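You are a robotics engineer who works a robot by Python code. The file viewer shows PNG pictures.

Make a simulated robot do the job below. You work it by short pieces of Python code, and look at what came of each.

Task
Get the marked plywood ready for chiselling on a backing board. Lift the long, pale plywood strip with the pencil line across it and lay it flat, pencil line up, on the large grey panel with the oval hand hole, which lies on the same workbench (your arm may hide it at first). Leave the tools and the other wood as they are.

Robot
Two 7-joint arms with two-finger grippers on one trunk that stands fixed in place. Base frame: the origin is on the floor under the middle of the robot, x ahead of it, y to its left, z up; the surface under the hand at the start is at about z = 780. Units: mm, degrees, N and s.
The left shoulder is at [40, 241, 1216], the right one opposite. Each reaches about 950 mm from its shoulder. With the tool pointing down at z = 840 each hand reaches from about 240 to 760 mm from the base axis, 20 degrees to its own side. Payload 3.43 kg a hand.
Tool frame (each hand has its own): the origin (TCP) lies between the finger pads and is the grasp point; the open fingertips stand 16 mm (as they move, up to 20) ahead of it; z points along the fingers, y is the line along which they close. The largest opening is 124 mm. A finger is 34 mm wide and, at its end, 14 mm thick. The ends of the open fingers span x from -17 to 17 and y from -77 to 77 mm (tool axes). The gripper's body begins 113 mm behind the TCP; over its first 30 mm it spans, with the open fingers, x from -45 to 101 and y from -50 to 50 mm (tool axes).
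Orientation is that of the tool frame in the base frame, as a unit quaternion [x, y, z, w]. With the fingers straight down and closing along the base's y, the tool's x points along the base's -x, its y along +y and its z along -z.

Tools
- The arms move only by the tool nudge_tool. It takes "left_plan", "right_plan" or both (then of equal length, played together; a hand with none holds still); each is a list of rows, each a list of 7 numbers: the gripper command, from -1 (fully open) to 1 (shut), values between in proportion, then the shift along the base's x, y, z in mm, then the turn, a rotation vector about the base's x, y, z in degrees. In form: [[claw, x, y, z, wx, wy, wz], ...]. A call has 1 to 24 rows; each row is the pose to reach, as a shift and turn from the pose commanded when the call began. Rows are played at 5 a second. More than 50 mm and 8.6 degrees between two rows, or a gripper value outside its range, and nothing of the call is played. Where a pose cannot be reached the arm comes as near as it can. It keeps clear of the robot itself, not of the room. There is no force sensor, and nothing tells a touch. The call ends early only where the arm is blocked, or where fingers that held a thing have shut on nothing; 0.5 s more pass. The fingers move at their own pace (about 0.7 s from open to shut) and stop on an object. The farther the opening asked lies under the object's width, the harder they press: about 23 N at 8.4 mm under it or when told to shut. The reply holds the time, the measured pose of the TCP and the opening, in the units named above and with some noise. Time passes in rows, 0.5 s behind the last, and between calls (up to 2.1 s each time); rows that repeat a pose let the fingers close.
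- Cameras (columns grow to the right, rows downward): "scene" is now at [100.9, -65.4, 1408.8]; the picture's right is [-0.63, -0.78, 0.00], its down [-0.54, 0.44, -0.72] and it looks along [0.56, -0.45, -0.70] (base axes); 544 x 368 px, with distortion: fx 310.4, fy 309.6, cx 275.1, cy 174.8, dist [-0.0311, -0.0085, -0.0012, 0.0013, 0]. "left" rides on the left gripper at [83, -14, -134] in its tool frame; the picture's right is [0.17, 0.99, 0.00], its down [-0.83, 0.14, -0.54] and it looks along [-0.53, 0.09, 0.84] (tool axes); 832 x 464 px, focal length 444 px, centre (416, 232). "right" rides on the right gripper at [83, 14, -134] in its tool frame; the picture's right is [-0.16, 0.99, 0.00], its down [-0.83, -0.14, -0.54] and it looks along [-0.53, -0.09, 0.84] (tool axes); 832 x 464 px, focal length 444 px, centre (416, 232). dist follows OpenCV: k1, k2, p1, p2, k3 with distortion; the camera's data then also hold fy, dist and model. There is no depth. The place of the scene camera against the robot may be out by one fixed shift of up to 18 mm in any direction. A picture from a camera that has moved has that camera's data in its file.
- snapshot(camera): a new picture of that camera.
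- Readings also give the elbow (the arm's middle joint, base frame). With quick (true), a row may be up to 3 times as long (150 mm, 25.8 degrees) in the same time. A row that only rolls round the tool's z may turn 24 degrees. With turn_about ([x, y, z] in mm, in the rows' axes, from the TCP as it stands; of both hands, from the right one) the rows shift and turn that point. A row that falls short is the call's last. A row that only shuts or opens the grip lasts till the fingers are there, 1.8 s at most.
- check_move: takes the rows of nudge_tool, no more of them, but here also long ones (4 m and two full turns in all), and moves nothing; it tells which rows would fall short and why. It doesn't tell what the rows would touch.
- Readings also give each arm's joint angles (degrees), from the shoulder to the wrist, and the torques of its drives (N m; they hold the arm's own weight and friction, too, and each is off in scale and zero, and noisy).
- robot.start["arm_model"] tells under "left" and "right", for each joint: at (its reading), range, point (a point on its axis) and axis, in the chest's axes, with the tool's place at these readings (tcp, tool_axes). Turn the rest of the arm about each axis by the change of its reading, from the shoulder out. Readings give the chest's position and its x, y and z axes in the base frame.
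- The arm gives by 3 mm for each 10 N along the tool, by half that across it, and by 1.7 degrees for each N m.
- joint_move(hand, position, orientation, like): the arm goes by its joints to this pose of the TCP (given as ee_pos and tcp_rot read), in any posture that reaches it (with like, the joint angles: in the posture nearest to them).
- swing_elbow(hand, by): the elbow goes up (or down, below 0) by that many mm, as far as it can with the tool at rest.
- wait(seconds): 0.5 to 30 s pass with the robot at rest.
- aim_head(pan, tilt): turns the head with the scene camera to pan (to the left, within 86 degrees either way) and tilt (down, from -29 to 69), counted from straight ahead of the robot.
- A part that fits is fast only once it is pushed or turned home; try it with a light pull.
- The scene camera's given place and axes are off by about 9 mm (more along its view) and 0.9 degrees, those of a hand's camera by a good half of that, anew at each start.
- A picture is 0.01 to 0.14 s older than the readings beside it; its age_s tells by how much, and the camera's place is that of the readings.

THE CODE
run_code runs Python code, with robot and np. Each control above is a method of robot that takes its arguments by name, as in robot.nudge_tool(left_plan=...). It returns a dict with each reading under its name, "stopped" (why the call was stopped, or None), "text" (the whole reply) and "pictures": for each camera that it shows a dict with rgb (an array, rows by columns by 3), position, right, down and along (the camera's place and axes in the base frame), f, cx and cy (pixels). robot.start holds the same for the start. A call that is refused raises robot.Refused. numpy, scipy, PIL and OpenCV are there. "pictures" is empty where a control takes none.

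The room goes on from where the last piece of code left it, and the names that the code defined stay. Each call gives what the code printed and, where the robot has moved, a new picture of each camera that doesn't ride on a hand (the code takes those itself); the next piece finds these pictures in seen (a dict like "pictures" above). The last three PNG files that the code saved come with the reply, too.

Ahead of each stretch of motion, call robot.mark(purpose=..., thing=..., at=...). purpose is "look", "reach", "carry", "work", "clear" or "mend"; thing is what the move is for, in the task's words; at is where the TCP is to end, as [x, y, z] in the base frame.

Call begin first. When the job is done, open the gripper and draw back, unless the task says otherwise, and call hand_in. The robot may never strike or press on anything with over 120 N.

Request:
begin()

```text
The code runs in /workdir/runs/start0.
time_s: 0.0
left_ee_pos: [489.9, -40.4, 1020.8]
left_tcp_rot: [0.269, 0.963, 0.0, 0.0]
left_opening: 124.1
left_joint angles: [94.3, 11.2, -87.4, 91.4, 132.0, -114.2, 87.0]
left_joint torques: [22.94, -0.35, 11.6, -1.5, 0.18, 0.04, 0.14]
left_elbow: [405.2, 280.2, 1246.8]
right_ee_pos: [448.6, -511.5, 983.3]
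right_tcp_rot: [0.27, 0.963, 0.0, 0.0]
right_opening: 124.2
right_joint angles: [44.4, 76.0, -34.0, 101.7, 128.8, -129.1, 97.4]
right_joint torques: [13.69, 10.85, 9.39, 3.42, -0.04, -0.03, 0.13]
right_elbow: [133.5, -591.4, 1158.7]
chest position: [-0.3, 0.2, 1215.8]
chest axes: [[1.0, 0.0, 0.0], [0.0, 1.0, 0.0], [0.0, 0.0, 1.0]]
head pan, tilt: [-38.9, 44.2]
at 0 s; pictures: scene
```

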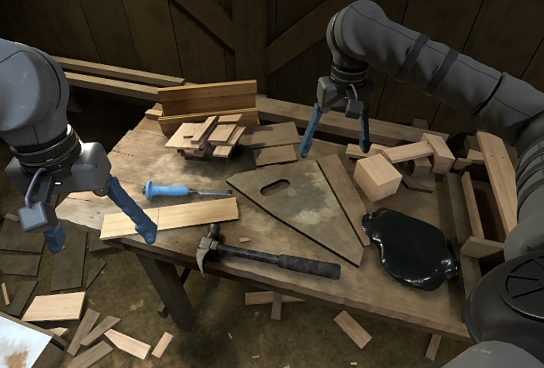

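```python
from PIL import Image
import cv2
print(robot.start.keys())
print(robot.start['arm_model'])
P={}
for c in ['scene','left','right']:
    r=robot.snapshot(camera=c)
    p=r['pictures'][c]; P[c]=p
    print(c,{k:v for k,v in p.items() if k!='rgb'})
    im=Image.fromarray(p['rgb'])
    if c=='scene': im=im.resize((im.width*3,im.height*3),Image.LANCZOS)
    im.save(c+'0.png')
```

```text
dict_keys(['stopped', 'text', 'time_s', 'left_ee_pos', 'left_tcp_rot', 'left_opening', 'left_joint angles', 'left_joint torques', 'left_elbow', 'right_ee_pos', 'right_tcp_rot', 'right_opening', 'right_joint angles', 'right_joint torques', 'right_elbow', 'chest position', 'chest axes', 'head pan, tilt', 'pictures', 'arm_model'])
{'left': {'at': [94.35, 11.2, -87.42, 91.44, 132.03, -114.19, 87.02], 'range': [[-66.0, 170.0], [-23.0, 147.0], [-147.0, 147.0], [2.0, 144.0], [-164.0, 164.0], [-164.0, 164.0], [-172.0, 172.0]], 'point': [[40.0, 168.3, 0.0], [40.0, 241.2, 0.0], [147.5, 262.6, 8.2], [404.2, 281.8, 29.1], [452.5, 182.2, 37.6], [489.9, -40.5, 50.6], [489.9, -40.6, -4.4]], 'axis': [[0.0, -1.0, 0.0], [-0.0758, 0.0, 0.9971], [-0.9781, -0.1942, -0.0743], [0.0844, -0.0441, -0.9955], [-0.1653, 0.9846, -0.0577], [-0.7637, 0.409, 0.4995], [-0.0006, 0.0005, 1.0]], 'slides': [False, False, False, False, False, False, False], 'tcp': [490.1, -40.6, -194.4], 'tool_axes': [[-0.8558, 0.5174, -0.0008], [0.5174, 0.8558, -0.0001], [0.0006, -0.0005, -1.0]]}, 'right': {'at': [44.42, 75.99, -34.02, 101.67, 128.77, -129.14, 97.43], 'range': [[-66.0, 170.0], [-23.0, 147.0], [-147.0, 147.0], [2.0, 144.0], [-164.0, 164.0], [-164.0, 164.0], [-172.0, 172.0]], 'point': [[40.0, -168.4, 0.0], [40.0, -241.3, 0.0], [58.6, -347.9, -19.0], [132.4, -592.4, -57.3], [241.5, -586.2, -37.6], [449.1, -511.8, 12.9], [449.1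, -511.8, -42.1]], 'axis': [[0.0, -1.0, 0.0], [-0.7142, 0.0, -0.6999], [0.1695, -0.9702, -0.173], [-0.1632, -0.2007, 0.966], [0.9176, 0.3289, 0.2234], [0.7922, -0.3497, -0.5002], [0.0001, 0.0003, -1.0]], 'slides': [False, False, False, False, False, False, False], 'tcp': [449.1, -511.7, -232.1], 'tool_axes': [[-0.8549, 0.5188, 0.0], [0.5188, 0.8549, 0.0003], [0.0001, 0.0003, -1.0]]}}
scene {'position': array([ 100.9,  -65.4, 1408.8]), 'right': array([-0.6286, -0.7777,  0.    ]), 'down': array([-0.5425,  0.4385, -0.7165]), 'along': array([ 0.5572, -0.4504, -0.6976]), 'f': 310.4, 'cx': 275.1, 'cy': 174.8, 'fy': 309.6, 'dist': array([-0.0311, -0.0085, -0.0012,  0.0013,  0.    ]), 'model': 'radial', 'age_s': 0.052}
left {'position': array([ 411. ,  -10. , 1155.3]), 'right': array([3.682e-01, 9.298e-01, 6.000e-04]), 'down': array([ 0.7831, -0.3105,  0.5388]), 'along': array([ 0.5012, -0.198 , -0.8424]), 'f': 443.5, 'cx': 416.0, 'cy': 232.0, 'age_s': 0.025}
right {'position': array([ 385.1, -456.6, 1117.6]), 'right': array([0.6525, 0.7578, 0.0017]), 'down': array([ 0.637 , -0.5497,  0.5404]), 'along': array([ 0.4105, -0.3515, -0.8414]), 'f': 443.5, 'cx': 416.0, 'cy': 232.0, 'age_s': 0.023}
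at 0 s; pictures: scene0.png, left0.png, right0.png
```

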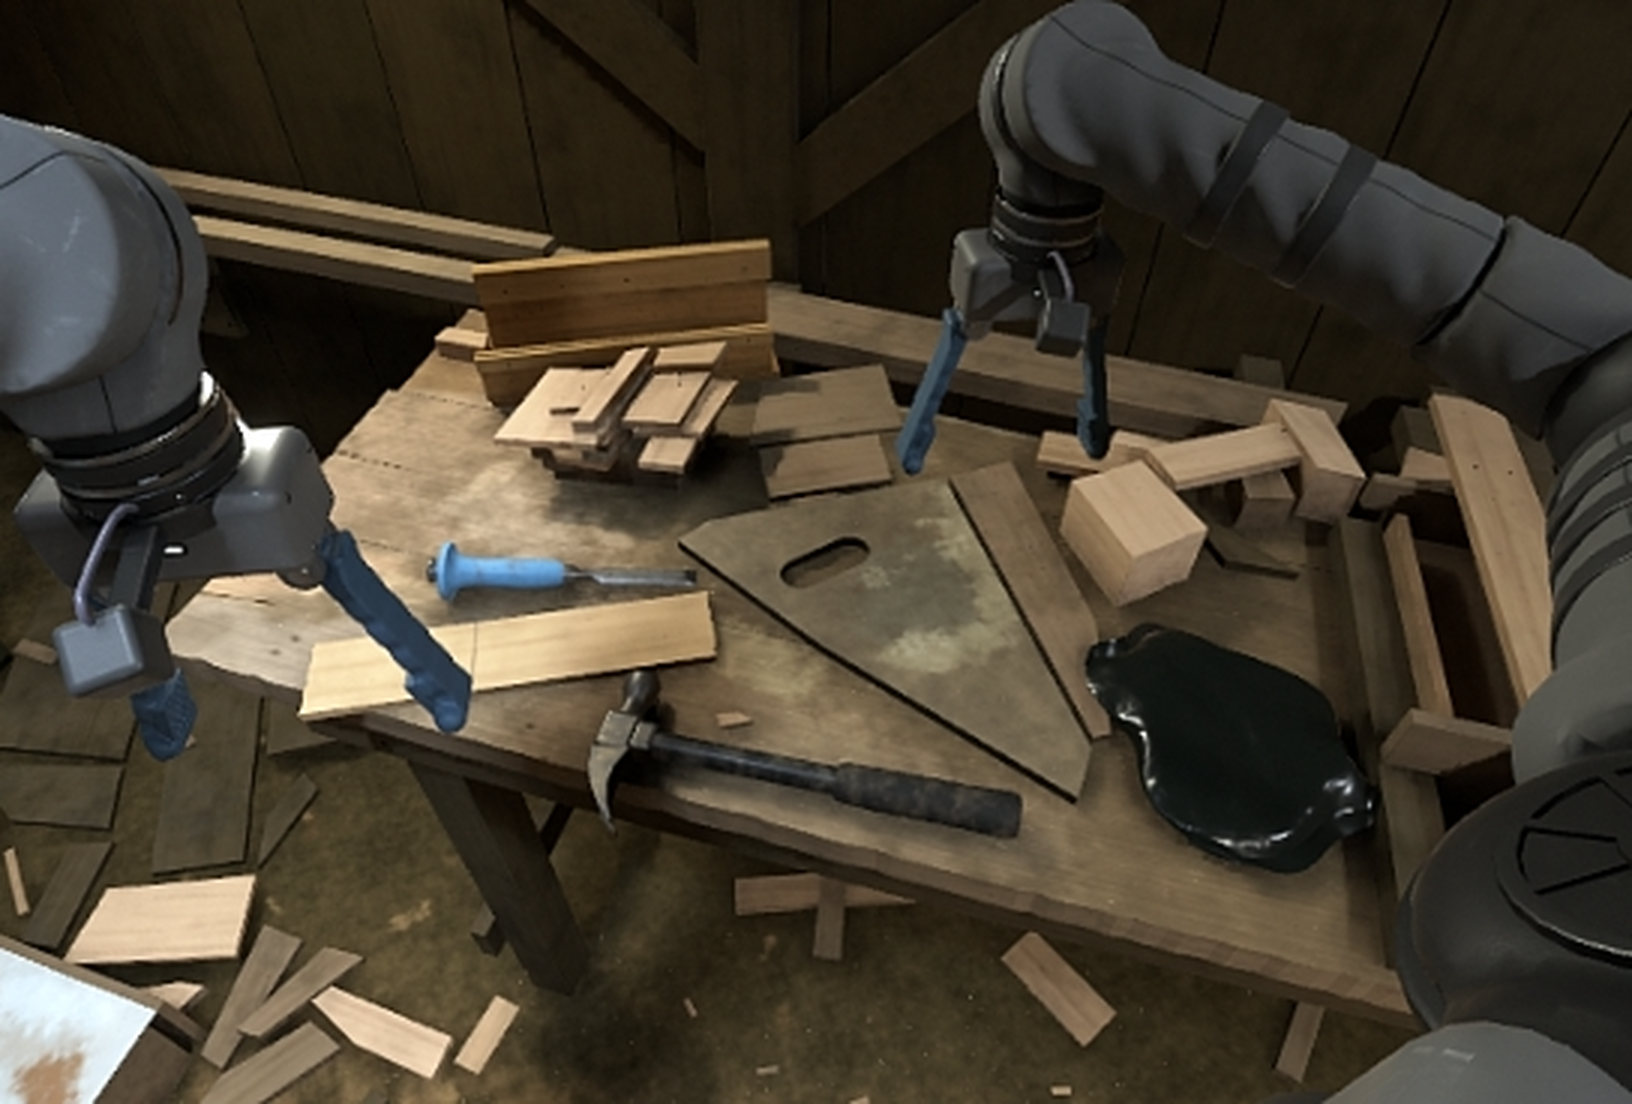

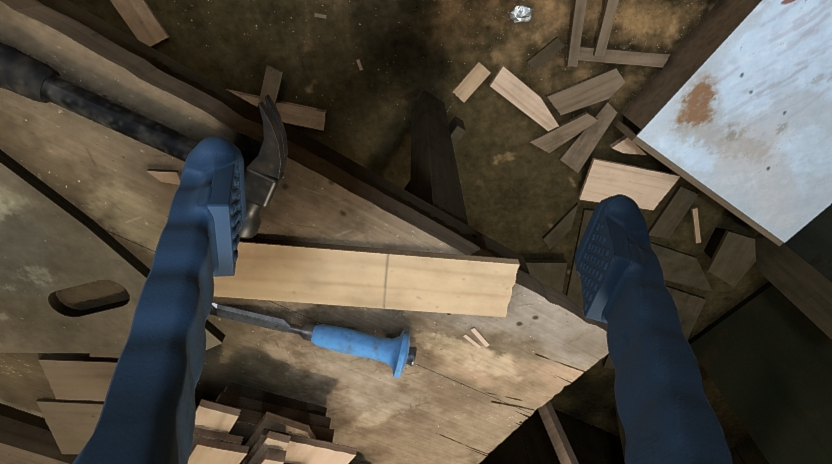

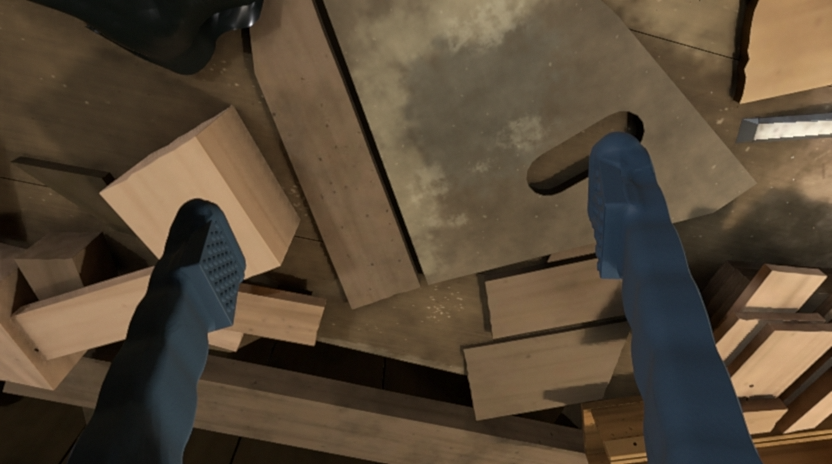

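```python
def ray(p,u,v):
    if 'dist' in p:
        K=np.array([[p['f'],0,p['cx']],[0,p['fy'],p['cy']],[0,0,1]])
        x,y=cv2.undistortPoints(np.array([[[u,v]]],float),K,np.array(p['dist']))[0,0]
    else:
        x,y=(u-p['cx'])/p['f'],(v-p['cy'])/p['f']
    d=np.array(p['right'])*x+np.array(p['down'])*y+np.array(p['along'])
    return np.array(p['position'],float),d/np.linalg.norm(d)
def onz(p,u,v,z):
    o,d=ray(p,u,v); return o+d*(z-o[2])/d[2]
def proj(p,X):
    X=np.atleast_2d(X).astype(float)-p['position']
    x=X@p['right']/(X@p['along']); y=X@p['down']/(X@p['along'])
    if 'dist' in p:
        k1,k2,p1,p2,k3=p['dist']; r2=x*x+y*y; s=1+k1*r2+k2*r2**2+k3*r2**3
        x,y=x*s+2*p1*x*y+p2*(r2+2*x*x), y*s+p1*(r2+2*y*y)+2*p2*x*y
    return np.stack([x*p['f']+p['cx'],y*p.get('fy',p['f'])+p['cy']],-1)
def tri(*obs):
    A=np.zeros((3,3));b=np.zeros(3);R=[]
    for p,u,v in obs:
        o,d=ray(p,u,v);M=np.eye(3)-np.outer(d,d);A+=M;b+=M@o;R.append((M,o))
    X=np.linalg.solve(A,b)
    return X.round(1),[round(float(np.linalg.norm(M@(X-o))),1) for M,o in R]
from PIL import ImageDraw
def crop(p,box,s,name,gamma=1.0):
    a=(255*(p['rgb']/255.)**gamma).astype(np.uint8)
    im=Image.fromarray(a).crop(box); im=im.resize((im.width*s,im.height*s),Image.BICUBIC)
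    d=ImageDraw.Draw(im)
    st=10 if s>=6 else 20
    for u in range((box[0]//st+1)*st,box[2],st):
        x=(u-box[0]+.5)*s; d.line([x,0,x,6],fill=(0,255,0)); d.text((x-8,7),str(u),fill=(0,255,0))
    for v in range((box[1]//st+1)*st,box[3],st):
        y=(v-box[1]+.5)*s; d.line([0,y,6,y],fill=(0,255,0)); d.text((8,y-5),str(v),fill=(0,255,0))
    im.save(name)
crop(P['scene'],(90,165,260,265),8,'a.png')
crop(P['left'],(180,200,560,400),4,'b.png',0.8)
crop(P['right'],(500,0,832,240),4,'c.png',0.8)
```

```text
at 0 s; pictures: a.png, b.png, c.png
```

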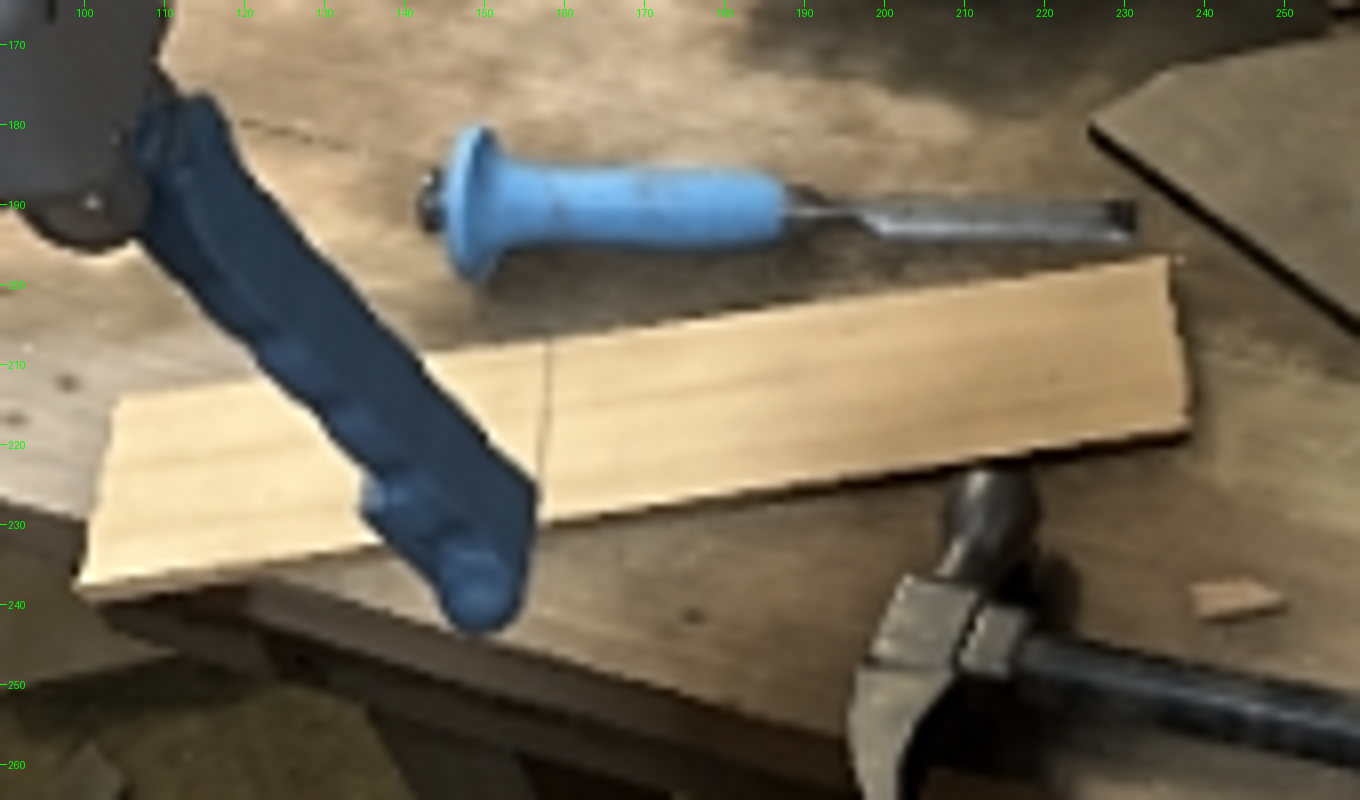

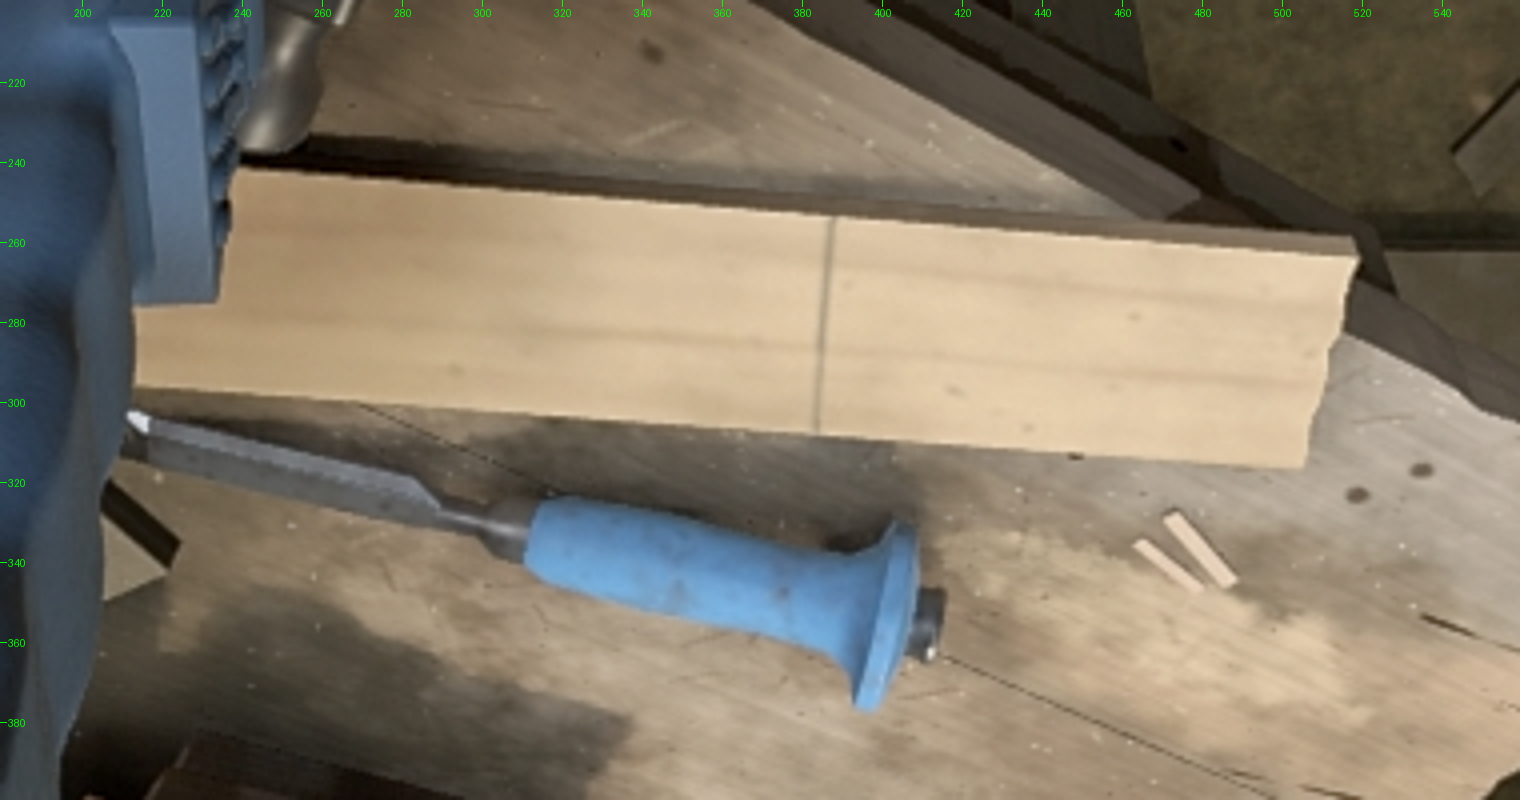

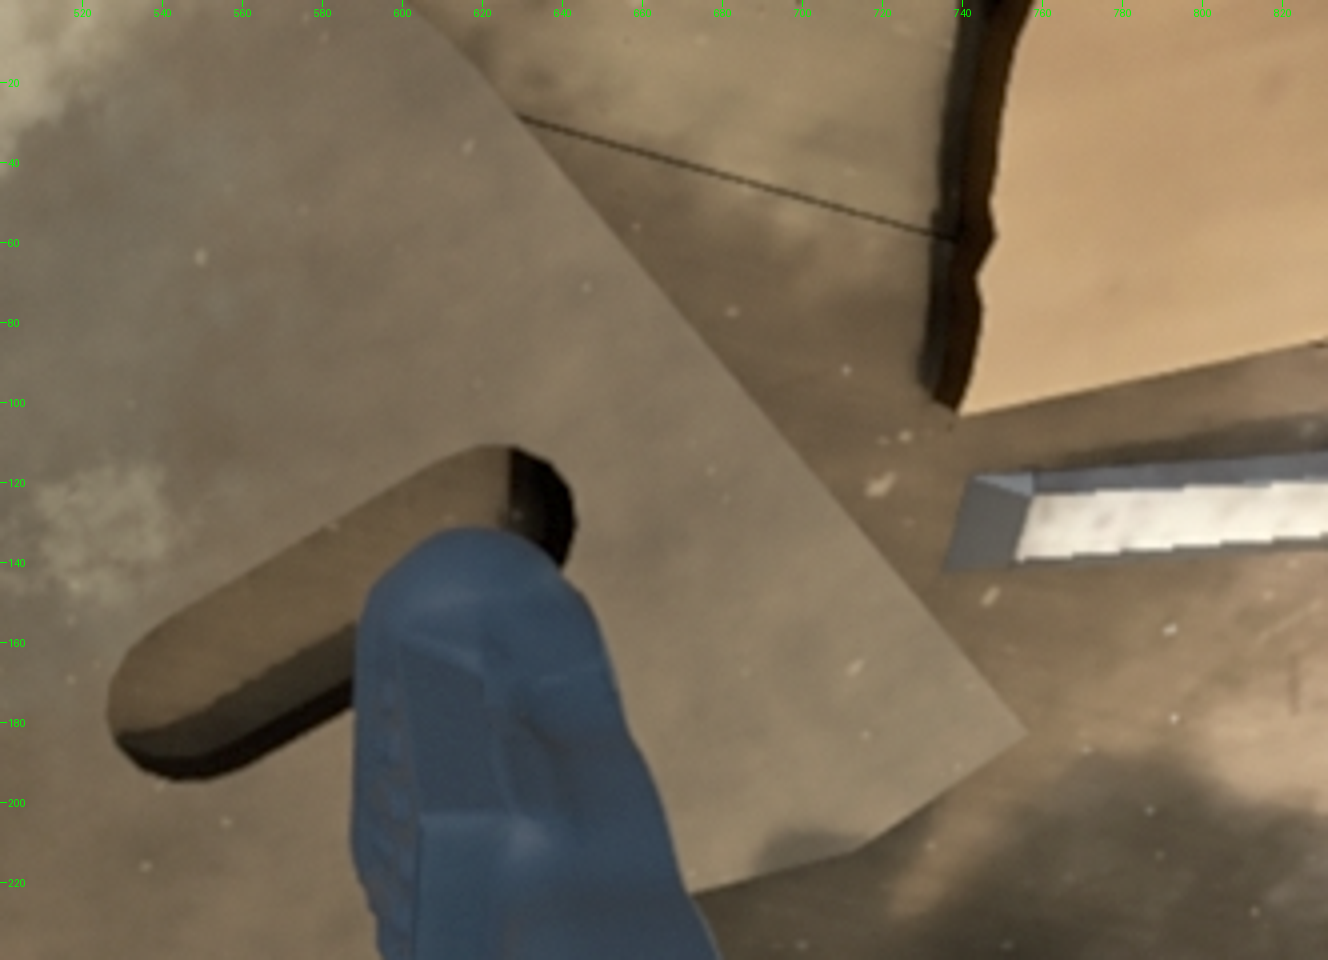

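```python
S,L,R=P['scene'],P['left'],P['right']
def sc(x,y): return (S,90+x/8-.5,165+y/8-.5)
def lc(x,y): return (L,180+x/4-.5,200+y/4-.5)
def rc(x,y): return (R,500+x/4-.5,y/4-.5)
obs={'near left':[sc(77,583),lc(1359,257)],'far left':[sc(118,397),lc(1303,467)],
'line far':[sc(550,341),lc(817,434)],'line near':[sc(539,523),lc(834,217)],
'far right':[sc(1168,256),rc(958,416)],'panel tip':[sc(1090,122),lc(166,571),rc(1028,733)],
'panel tip LR':[lc(166,571),rc(1028,733)],
'panel2':[sc(1168,72),rc(858,850)],
'knot':[sc(693,616),lc(652,51)],'nail':[sc(67,382),lc(1357,495)],'nail2':[sc(15,418),lc(1421,470)]}
for k,o in obs.items(): print(k,tri(*o),[onz(*q,788).round(0) for q in o])
def top(p,z,name,x0=150,x1=850,y0=-750,y1=150,s=1.5):
    xs=np.arange(x1,x0,-1/s); ys=np.arange(y1,y0,-1/s)
    Y,X=np.meshgrid(ys,xs); pts=np.stack([X.ravel(),Y.ravel(),np.full(X.size,z)],1)
    uv=proj(p,pts).reshape(*X.shape,2).astype(np.float32)
    im=Image.fromarray(cv2.remap(p['rgb'],uv[...,0],uv[...,1],cv2.INTER_CUBIC))
    d=ImageDraw.Draw(im)
    for x in range((x0//50+1)*50,x1,50):
        d.text((0,(x1-x)*s-5),str(x),fill=(0,255,0))
        for y in range((y0//50+1)*50,y1,50):
            d.ellipse([(y1-y)*s-1,(x1-x)*s-1,(y1-y)*s+1,(x1-x)*s+1],fill=(0,255,0))
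    for y in range((y0//50+1)*50,y1,50): d.text(((y1-y)*s-10,0),str(y),fill=(0,255,0))
    if name: im.save(name)
    return im
top(S,788,'a.png');top(L,788,'b.png');top(R,788,'c.png')
```

```text
near left (array([691.8,  -6.6, 797.1]), [6.7, 6.7]) [array([694.,  -1., 788.]), array([705., -12., 788.])]
far left (array([718.6, -38. , 833.5]), [5.6, 5.6]) [array([759., -34., 788.]), array([770., -45., 788.])]
line far (array([ 685.2, -153.7,  806.8]), [7.1, 7.1]) [array([ 694., -153.,  788.]), array([ 709., -166.,  788.])]
line near (array([ 632.2, -124.7,  793.3]), [8.1, 8.1]) [array([ 628., -120.,  788.]), array([ 643., -132.,  788.])]
far right (array([ 615.1, -336.4,  778.4]), [7.1, 7.1]) [array([ 598., -331.,  788.]), array([ 617., -338.,  788.])]
panel tip (array([ 678.2, -351.4,  794. ]), [12.2, 5.7, 7.0]) [array([ 669., -345.,  788.]), array([ 688., -364.,  788.]), array([ 693., -350.,  788.])]
panel tip LR (array([ 680.2, -353.9,  799.9]), [1.2, 1.2]) [array([ 688., -364.,  788.]), array([ 693., -350.,  788.])]
panel2 (array([ 690.1, -387. ,  782.7]), [9.2, 9.2]) [array([ 673., -381.,  788.]), array([ 698., -387.,  788.])]
knot (array([ 577.7, -148.1,  784.8]), [7.9, 7.9]) [array([ 568., -142.,  788.]), array([ 583., -153.,  788.])]
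nail (array([722. , -27.9, 844.3]), [5.1, 5.1]) [array([776., -23., 788.]), array([786., -33., 788.])]
nail2 (array([726.3, -11.4, 837.1]), [5.8, 5.8]) [array([771.,  -5., 788.]), array([784., -14., 788.])]
at 0 s; pictures: a.png, b.png, c.png
```

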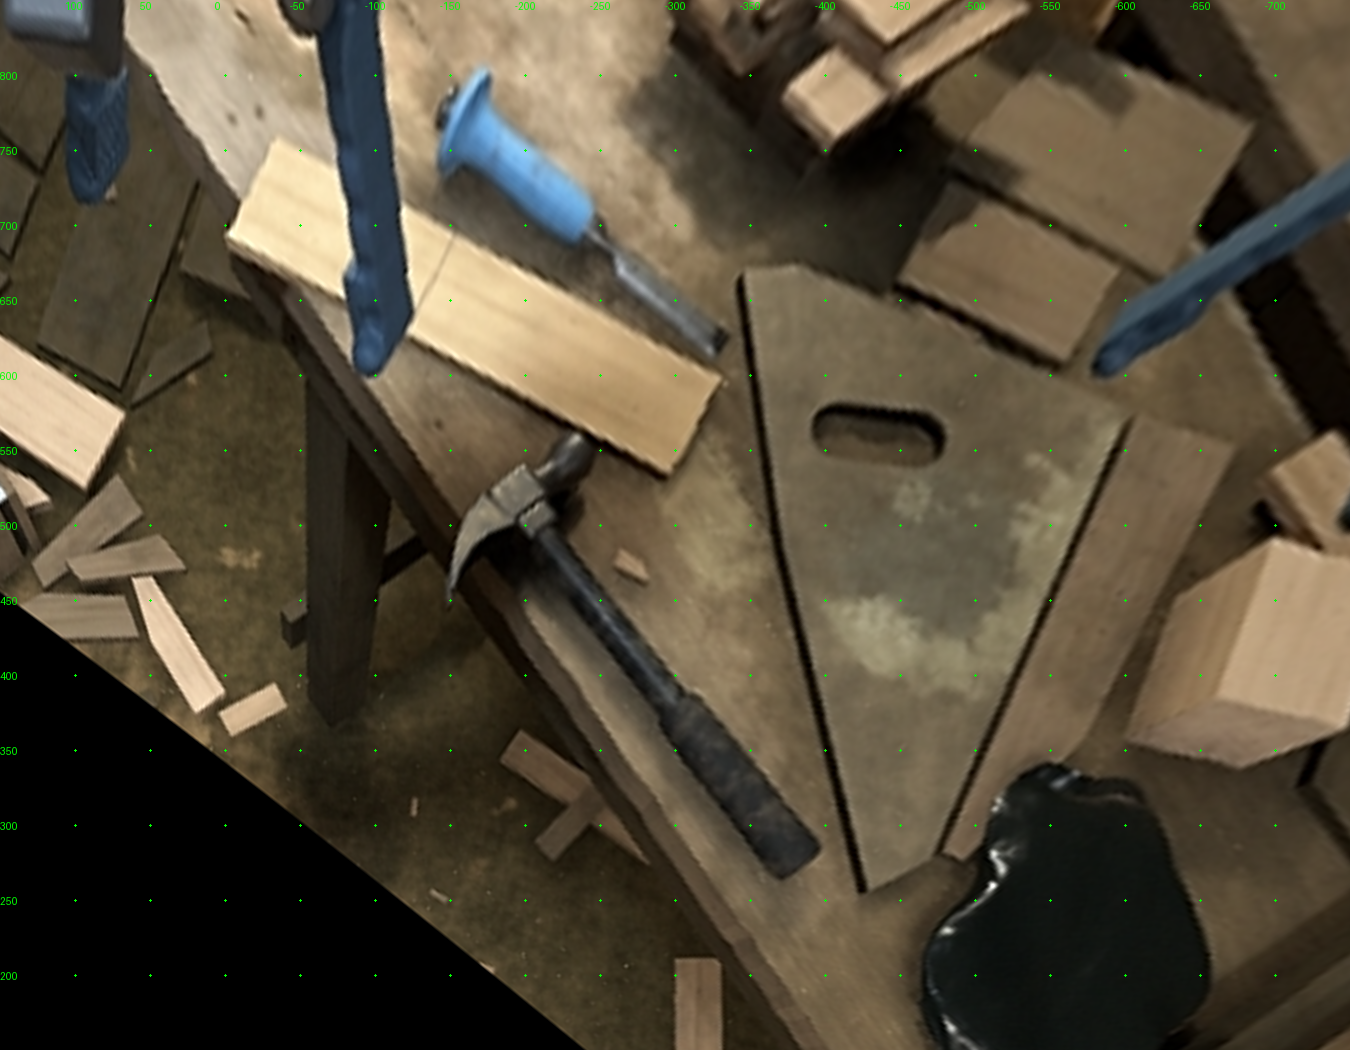

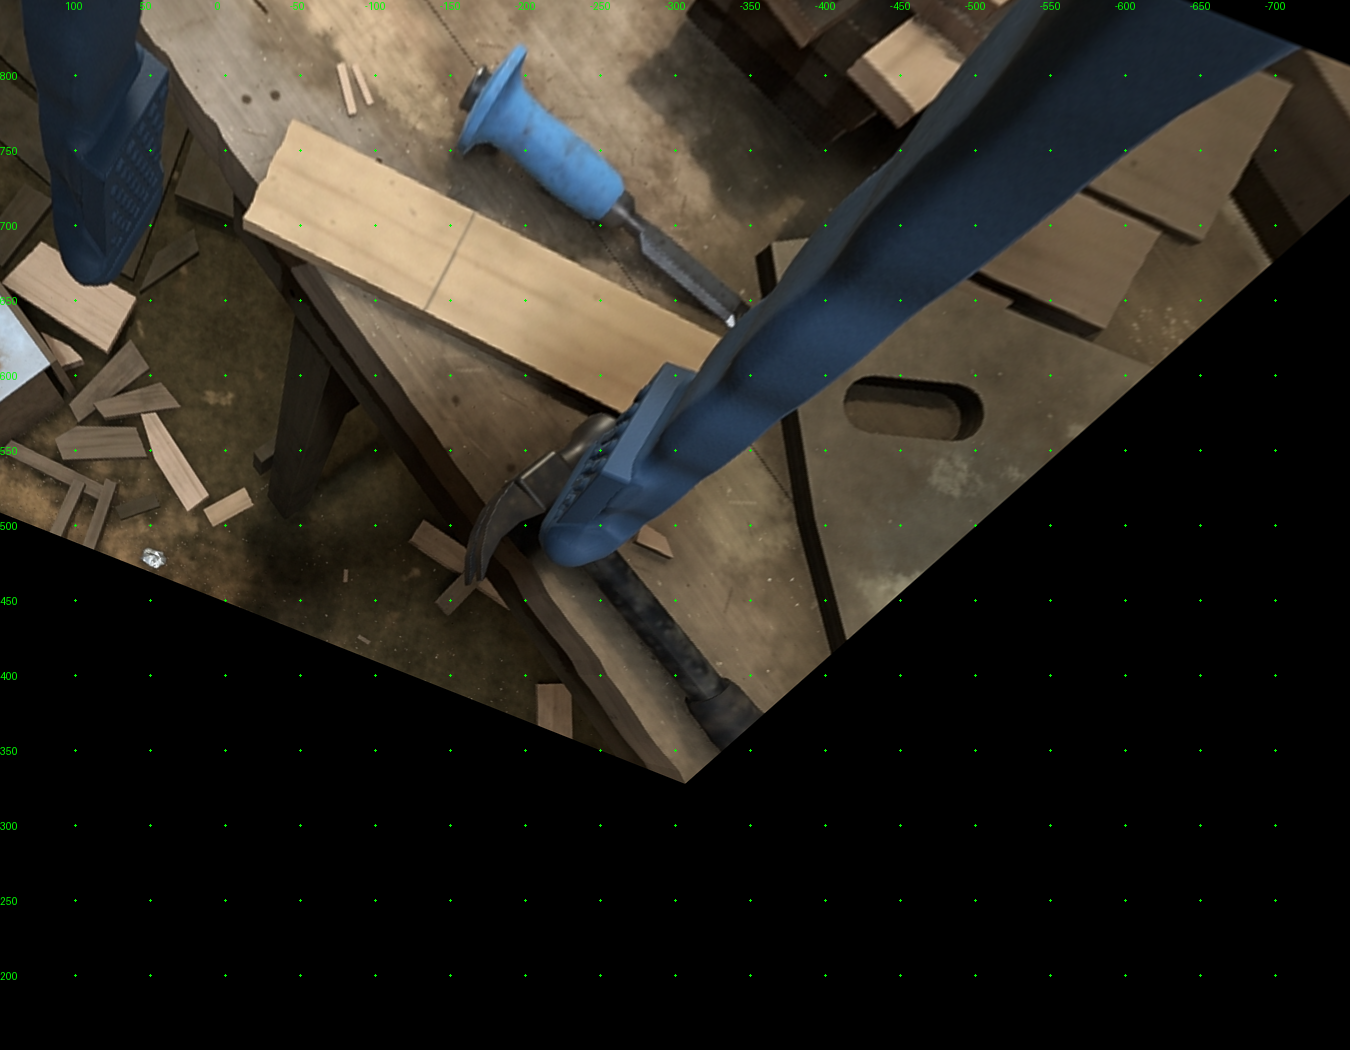

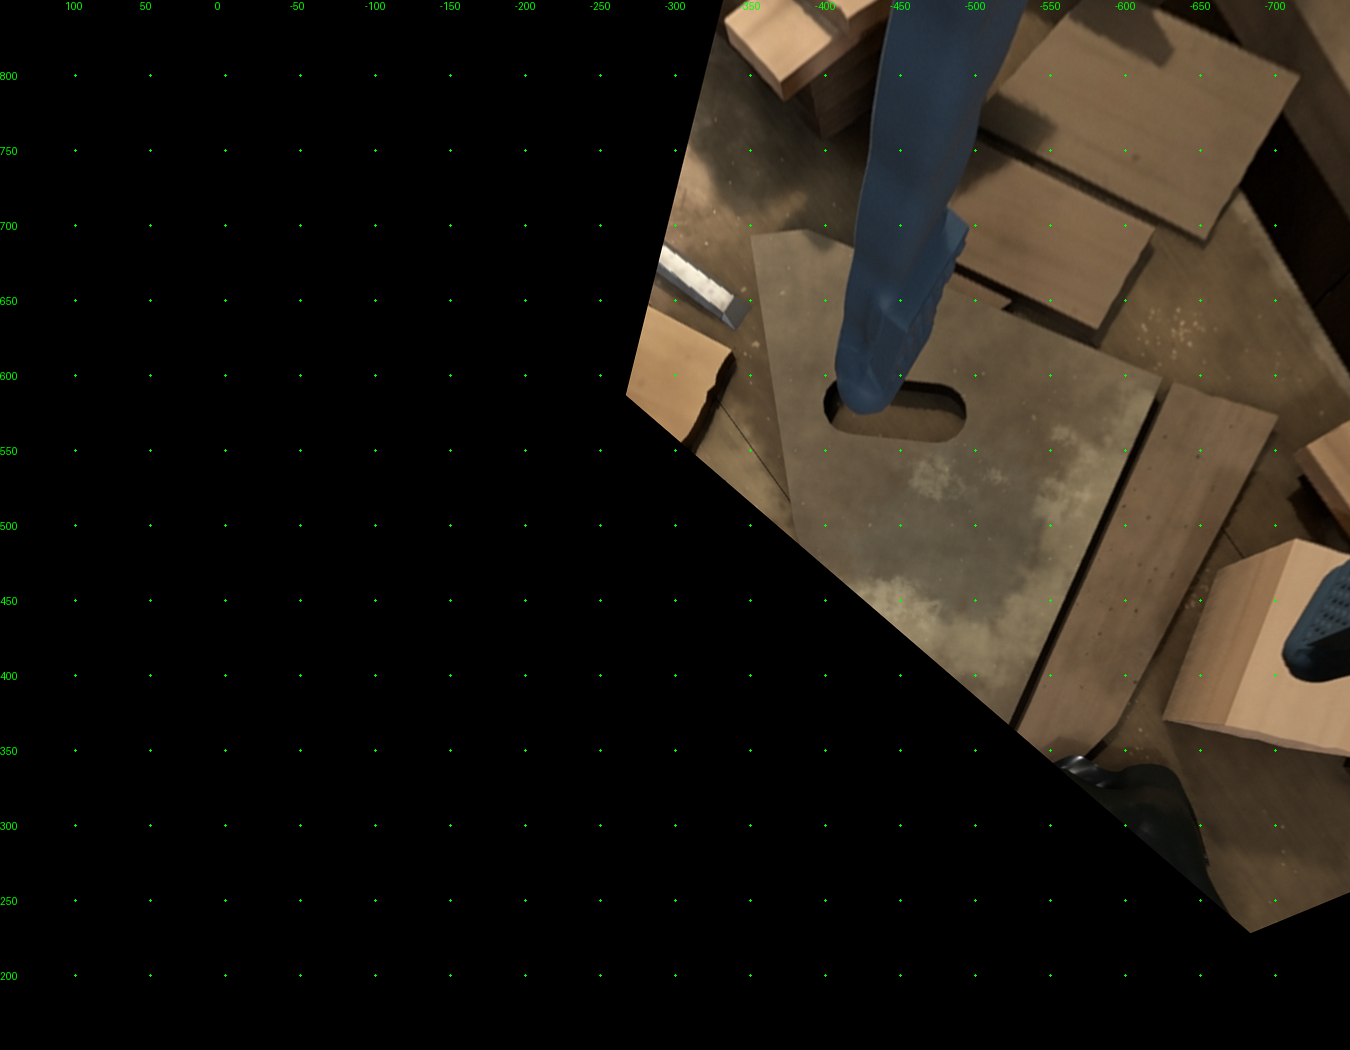

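```python
from scipy.spatial.transform import Rotation as Rot
st=robot.start
cur_p=np.array(st['right_ee_pos'],float); cur_R=Rot.from_quat(st['right_tcp_rot'])
def Rdown(ang):
    a=np.radians(ang); x=np.array([np.cos(a),np.sin(a),0]); z=np.array([0,0,-1.]); return Rot.from_matrix(np.stack([x,np.cross(z,x),z],1))
def claw(o): return float(np.clip(1-2*o/124.,-1,1))
def ease(t): return 0.5*t+0.5*(3*t*t-2*t**3)
goal=np.array([655,-171,885.]); gR=Rdown(242.4)
rv=(gR*cur_R.inv()).as_rotvec(degrees=True); print(rv)
n=14; plan=[]
for i in range(1,n+1):
    s=ease(i/n); d=(goal-cur_p)*np.array([s,s,s**2.2])
    plan.append([claw(124-24*s),*d,*(rv*s)])
print(np.round(plan,1))
print(robot.check_move(right_plan=plan)['text'])
d1=np.array([655,-171,800])-cur_p; d2=np.array([470,-505,815])-cur_p
print(robot.check_move(right_plan=[plan[-1],[0,*d1,*rv],[0,*(d1+[0,0,80]),*rv],[0,*(d2+[0,0,60]),0,0,18],[0,*d2,0,0,18]])['text'])
crop(R,(140,170,300,350),6,'a.png',0.6);crop(R,(550,110,710,300),6,'b.png',0.7)
```

```text
[ 0.          0.         93.72421269]
[[-1.000e+00  8.900e+00  1.460e+01 -1.000e-01  0.000e+00  0.000e+00
   4.000e+00]
 [-1.000e+00  2.050e+01  3.380e+01 -6.000e-01  0.000e+00  0.000e+00
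   9.300e+00]
 [-9.000e-01  3.430e+01  5.660e+01 -1.900e+00  0.000e+00  0.000e+00
   1.560e+01]
 [-9.000e-01  4.990e+01  8.240e+01 -4.300e+00  0.000e+00  0.000e+00
   2.270e+01]
 [-9.000e-01  6.690e+01  1.104e+02 -8.300e+00  0.000e+00  0.000e+00
   3.040e+01]
 [-8.000e-01  8.480e+01  1.400e+02 -1.390e+01  0.000e+00  0.000e+00
   3.850e+01]
 [-8.000e-01  1.032e+02  1.702e+02 -2.140e+01  0.000e+00  0.000e+00
   4.690e+01]
 [-8.000e-01  1.216e+02  2.005e+02 -3.070e+01  0.000e+00  0.000e+00
   5.520e+01]
 [-7.000e-01  1.395e+02  2.301e+02 -4.150e+01  0.000e+00  0.000e+00
   6.330e+01]
 [-7.000e-01  1.565e+02  2.581e+02 -5.340e+01  0.000e+00  0.000e+00
   7.100e+01]
 [-7.000e-01  1.721e+02  2.839e+02 -6.590e+01  0.000e+00  0.000e+00
   7.810e+01]
 [-7.000e-01  1.859e+02  3.067e+02 -7.810e+01  0.000e+00  0.000e+00
   8.440e+01]
 [-6.000e-01  1.975e+02  3.259e+02 -8.920e+01  0.000e+00  0.000e+00
   8.970e+01]
 [-6.000e-01  2.064e+02  3.405e+02 -9.830e+01  0.000e+00  0.000e+00
   9.370e+01]]
every row is in reach
every row is in reach
at 0 s; pictures: scene, a.png, b.png
```

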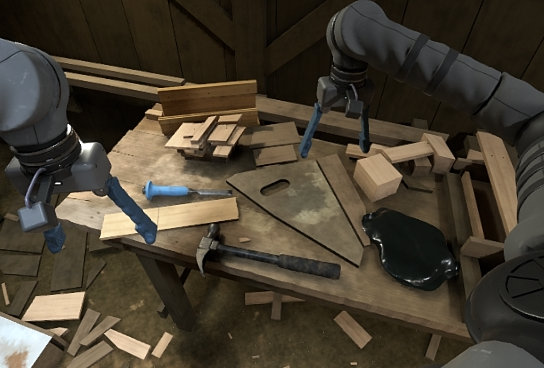

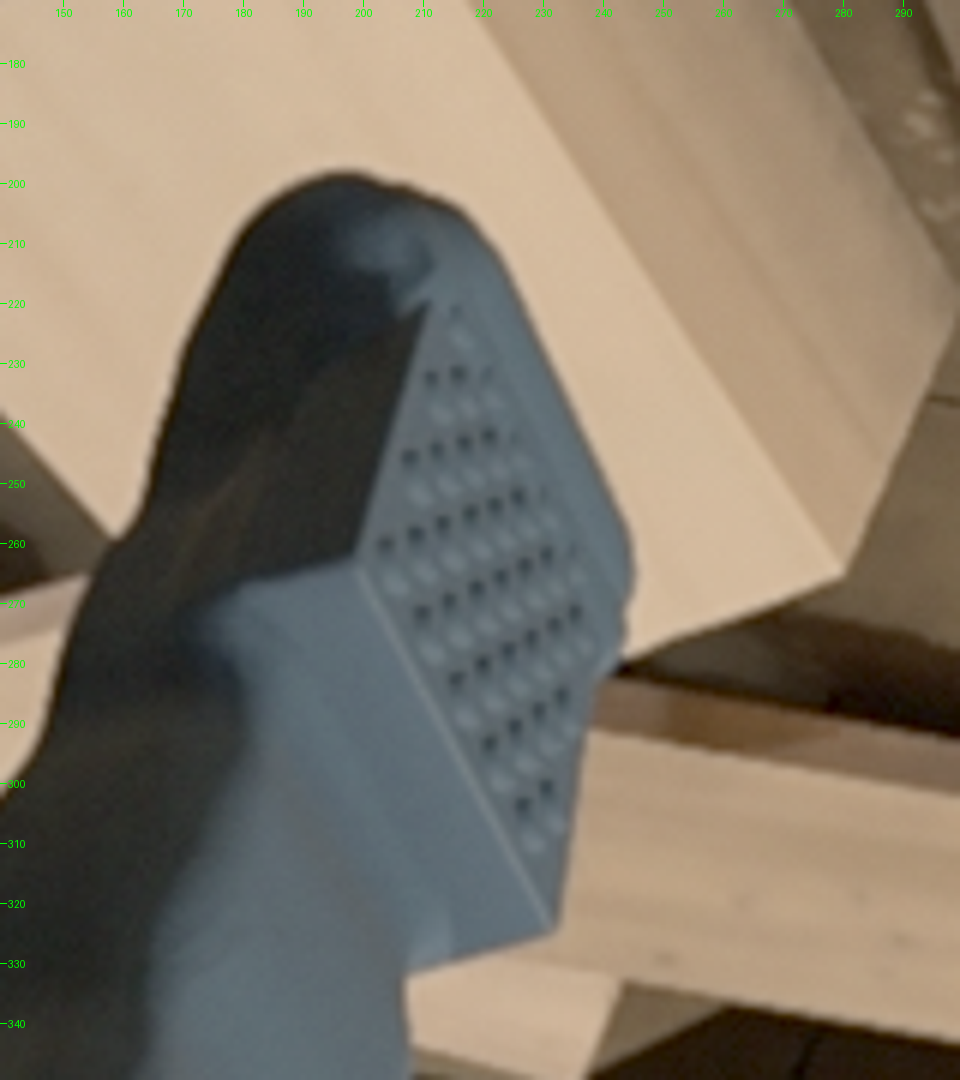

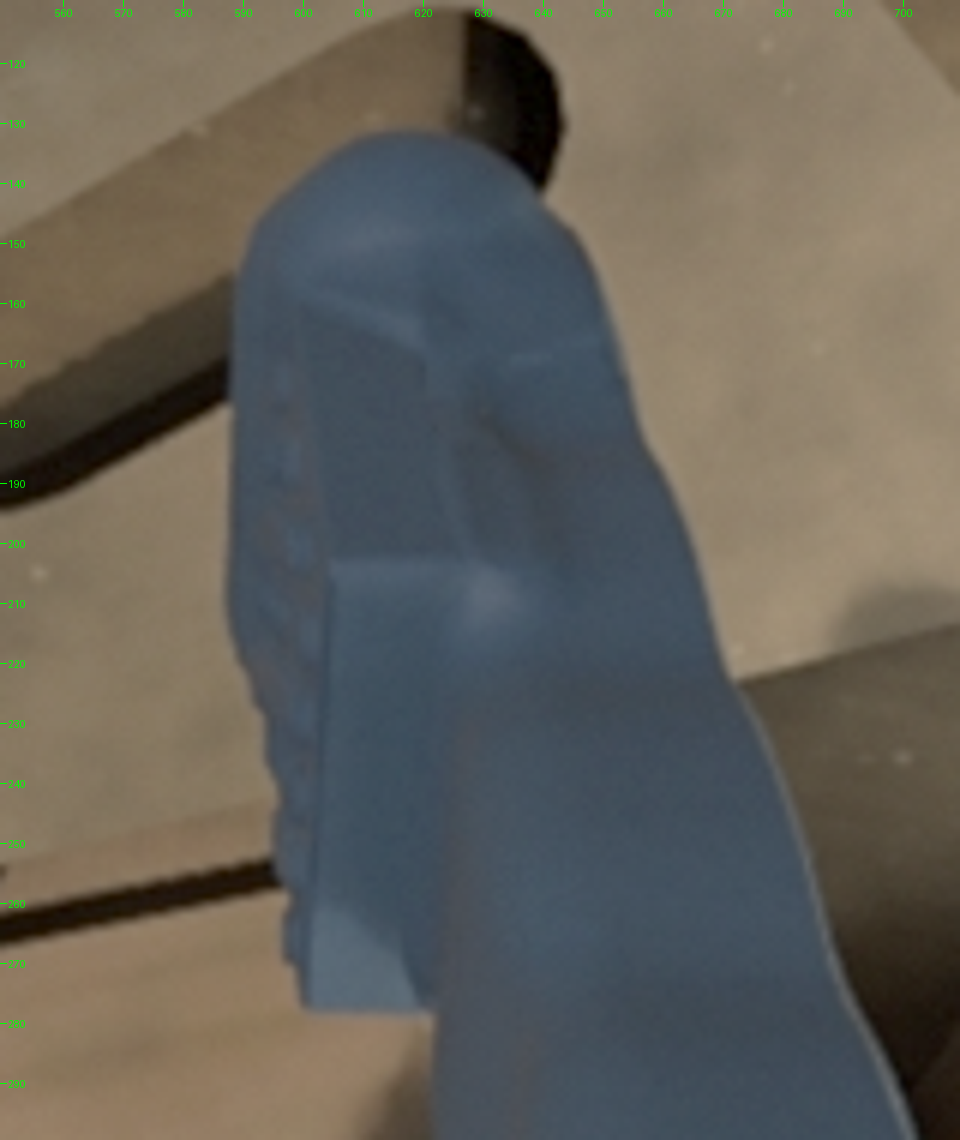

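```python
np.set_printoptions(suppress=True,linewidth=150)
robot.mark(purpose='reach',thing='long pale plywood strip with the pencil line',at=[655,-171,802])
r1=robot.nudge_tool(right_plan=plan); print(r1['text'])
cmd_p=goal.copy(); cmd_R=gR
s1=robot.snapshot(camera='right'); R1=s1['pictures']['right']
L1=robot.snapshot(camera='left')['pictures']['left']
crop(R1,(0,0,832,464),2,'a.png');crop(L1,(0,0,832,464),2,'b.png')
```

```text
time_s: 3.5
left_ee_pos: [489.9, -40.4, 1020.8]
left_tcp_rot: [0.269, 0.963, 0.0, 0.0]
left_opening: 124.1
left_joint angles: [94.4, 11.2, -87.4, 91.4, 132.0, -114.2, 87.0]
left_joint torques: [22.53, 0.22, 12.04, -1.01, 0.18, -0.01, 0.1]
left_elbow: [405.2, 280.2, 1246.8]
right_ee_pos: [656.0, -170.9, 884.8]
right_tcp_rot: [-0.517, 0.856, -0.001, -0.001]
right_opening: 101.0
right_joint angles: [61.2, 16.0, -45.9, 64.4, 97.5, -133.3, 18.3]
right_joint torques: [25.76, 0.34, 6.28, 7.87, -0.15, 0.01, 0.12]
right_elbow: [363.3, -322.6, 1061.6]
right joints allow a turn about the tool's z of: [150.0, -190.0]
chest position: [-0.3, 0.3, 1215.8]
chest axes: [[1.0, 0.0, 0.0], [0.0, 1.0, -0.0001], [0.0, 0.0001, 1.0]]
head pan, tilt: [-38.9, 44.2]
at 4 s; pictures: scene, a.png, b.png
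```

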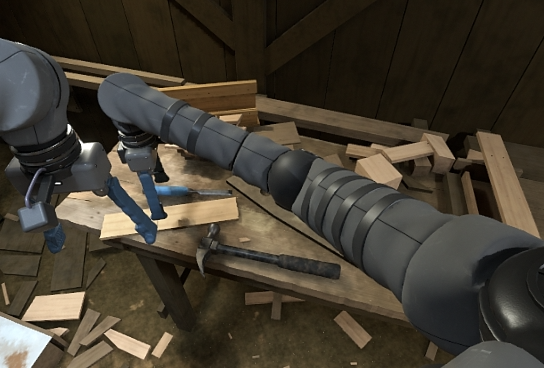

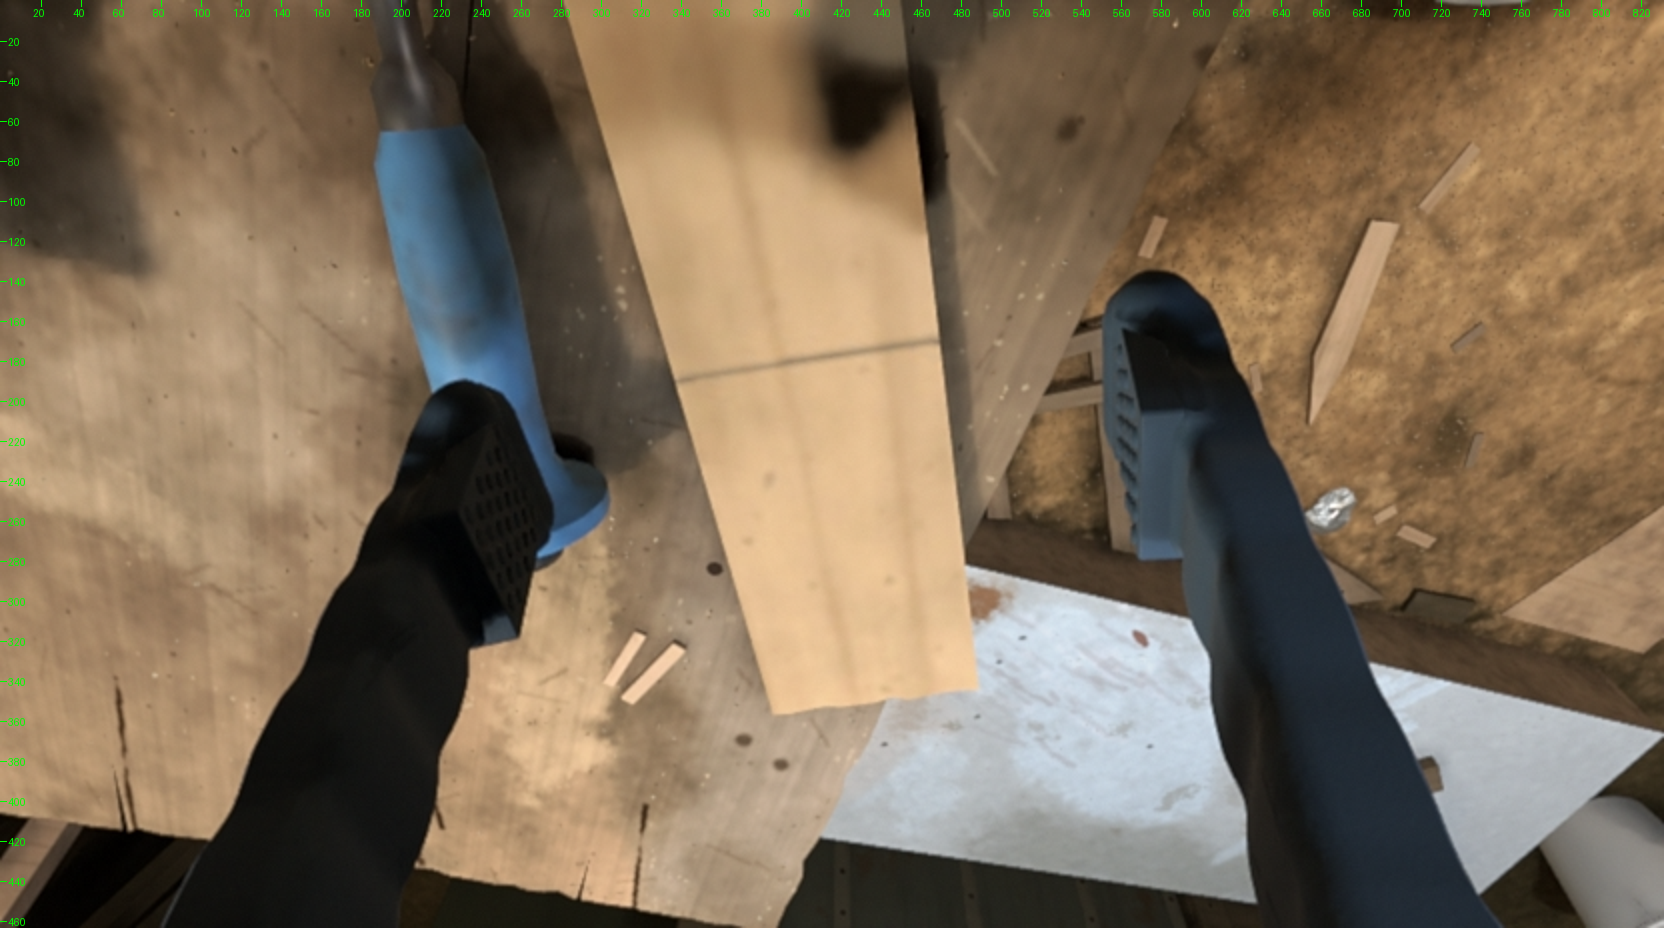

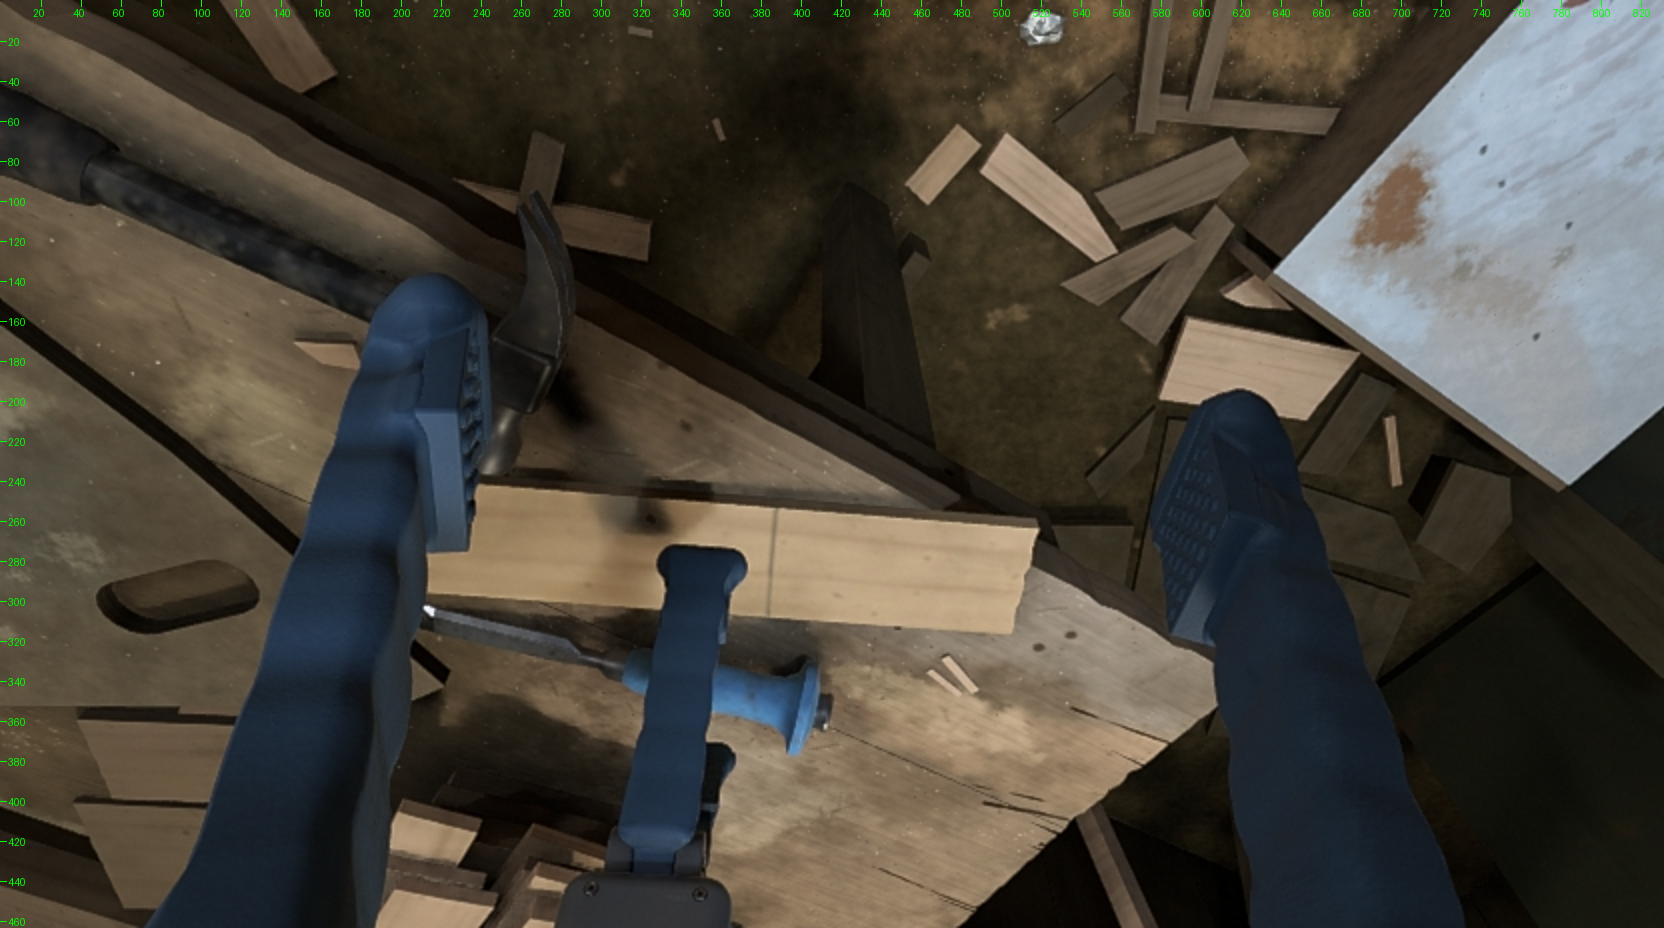

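```python
crop(R1,(200,140,620,400),4,'a.png',0.7)
crop(L1,(0,140,400,420),4,'b.png',0.7)
crop(R,(380,60,780,440),4,'c.png',0.7)
print(s1['text'])
print({k:v for k,v in R1.items() if k!='rgb'})
```

```text
taken
{'position': array([ 602.8, -237.9, 1020.4]), 'right': array([-0.7947,  0.607 , -0.0021]), 'down': array([0.5106, 0.6703, 0.5386]), 'along': array([ 0.3284,  0.427 , -0.8425]), 'f': 443.5, 'cx': 416.0, 'cy': 232.0, 'age_s': 0.042}
at 4 s; pictures: a.png, b.png, c.png
```

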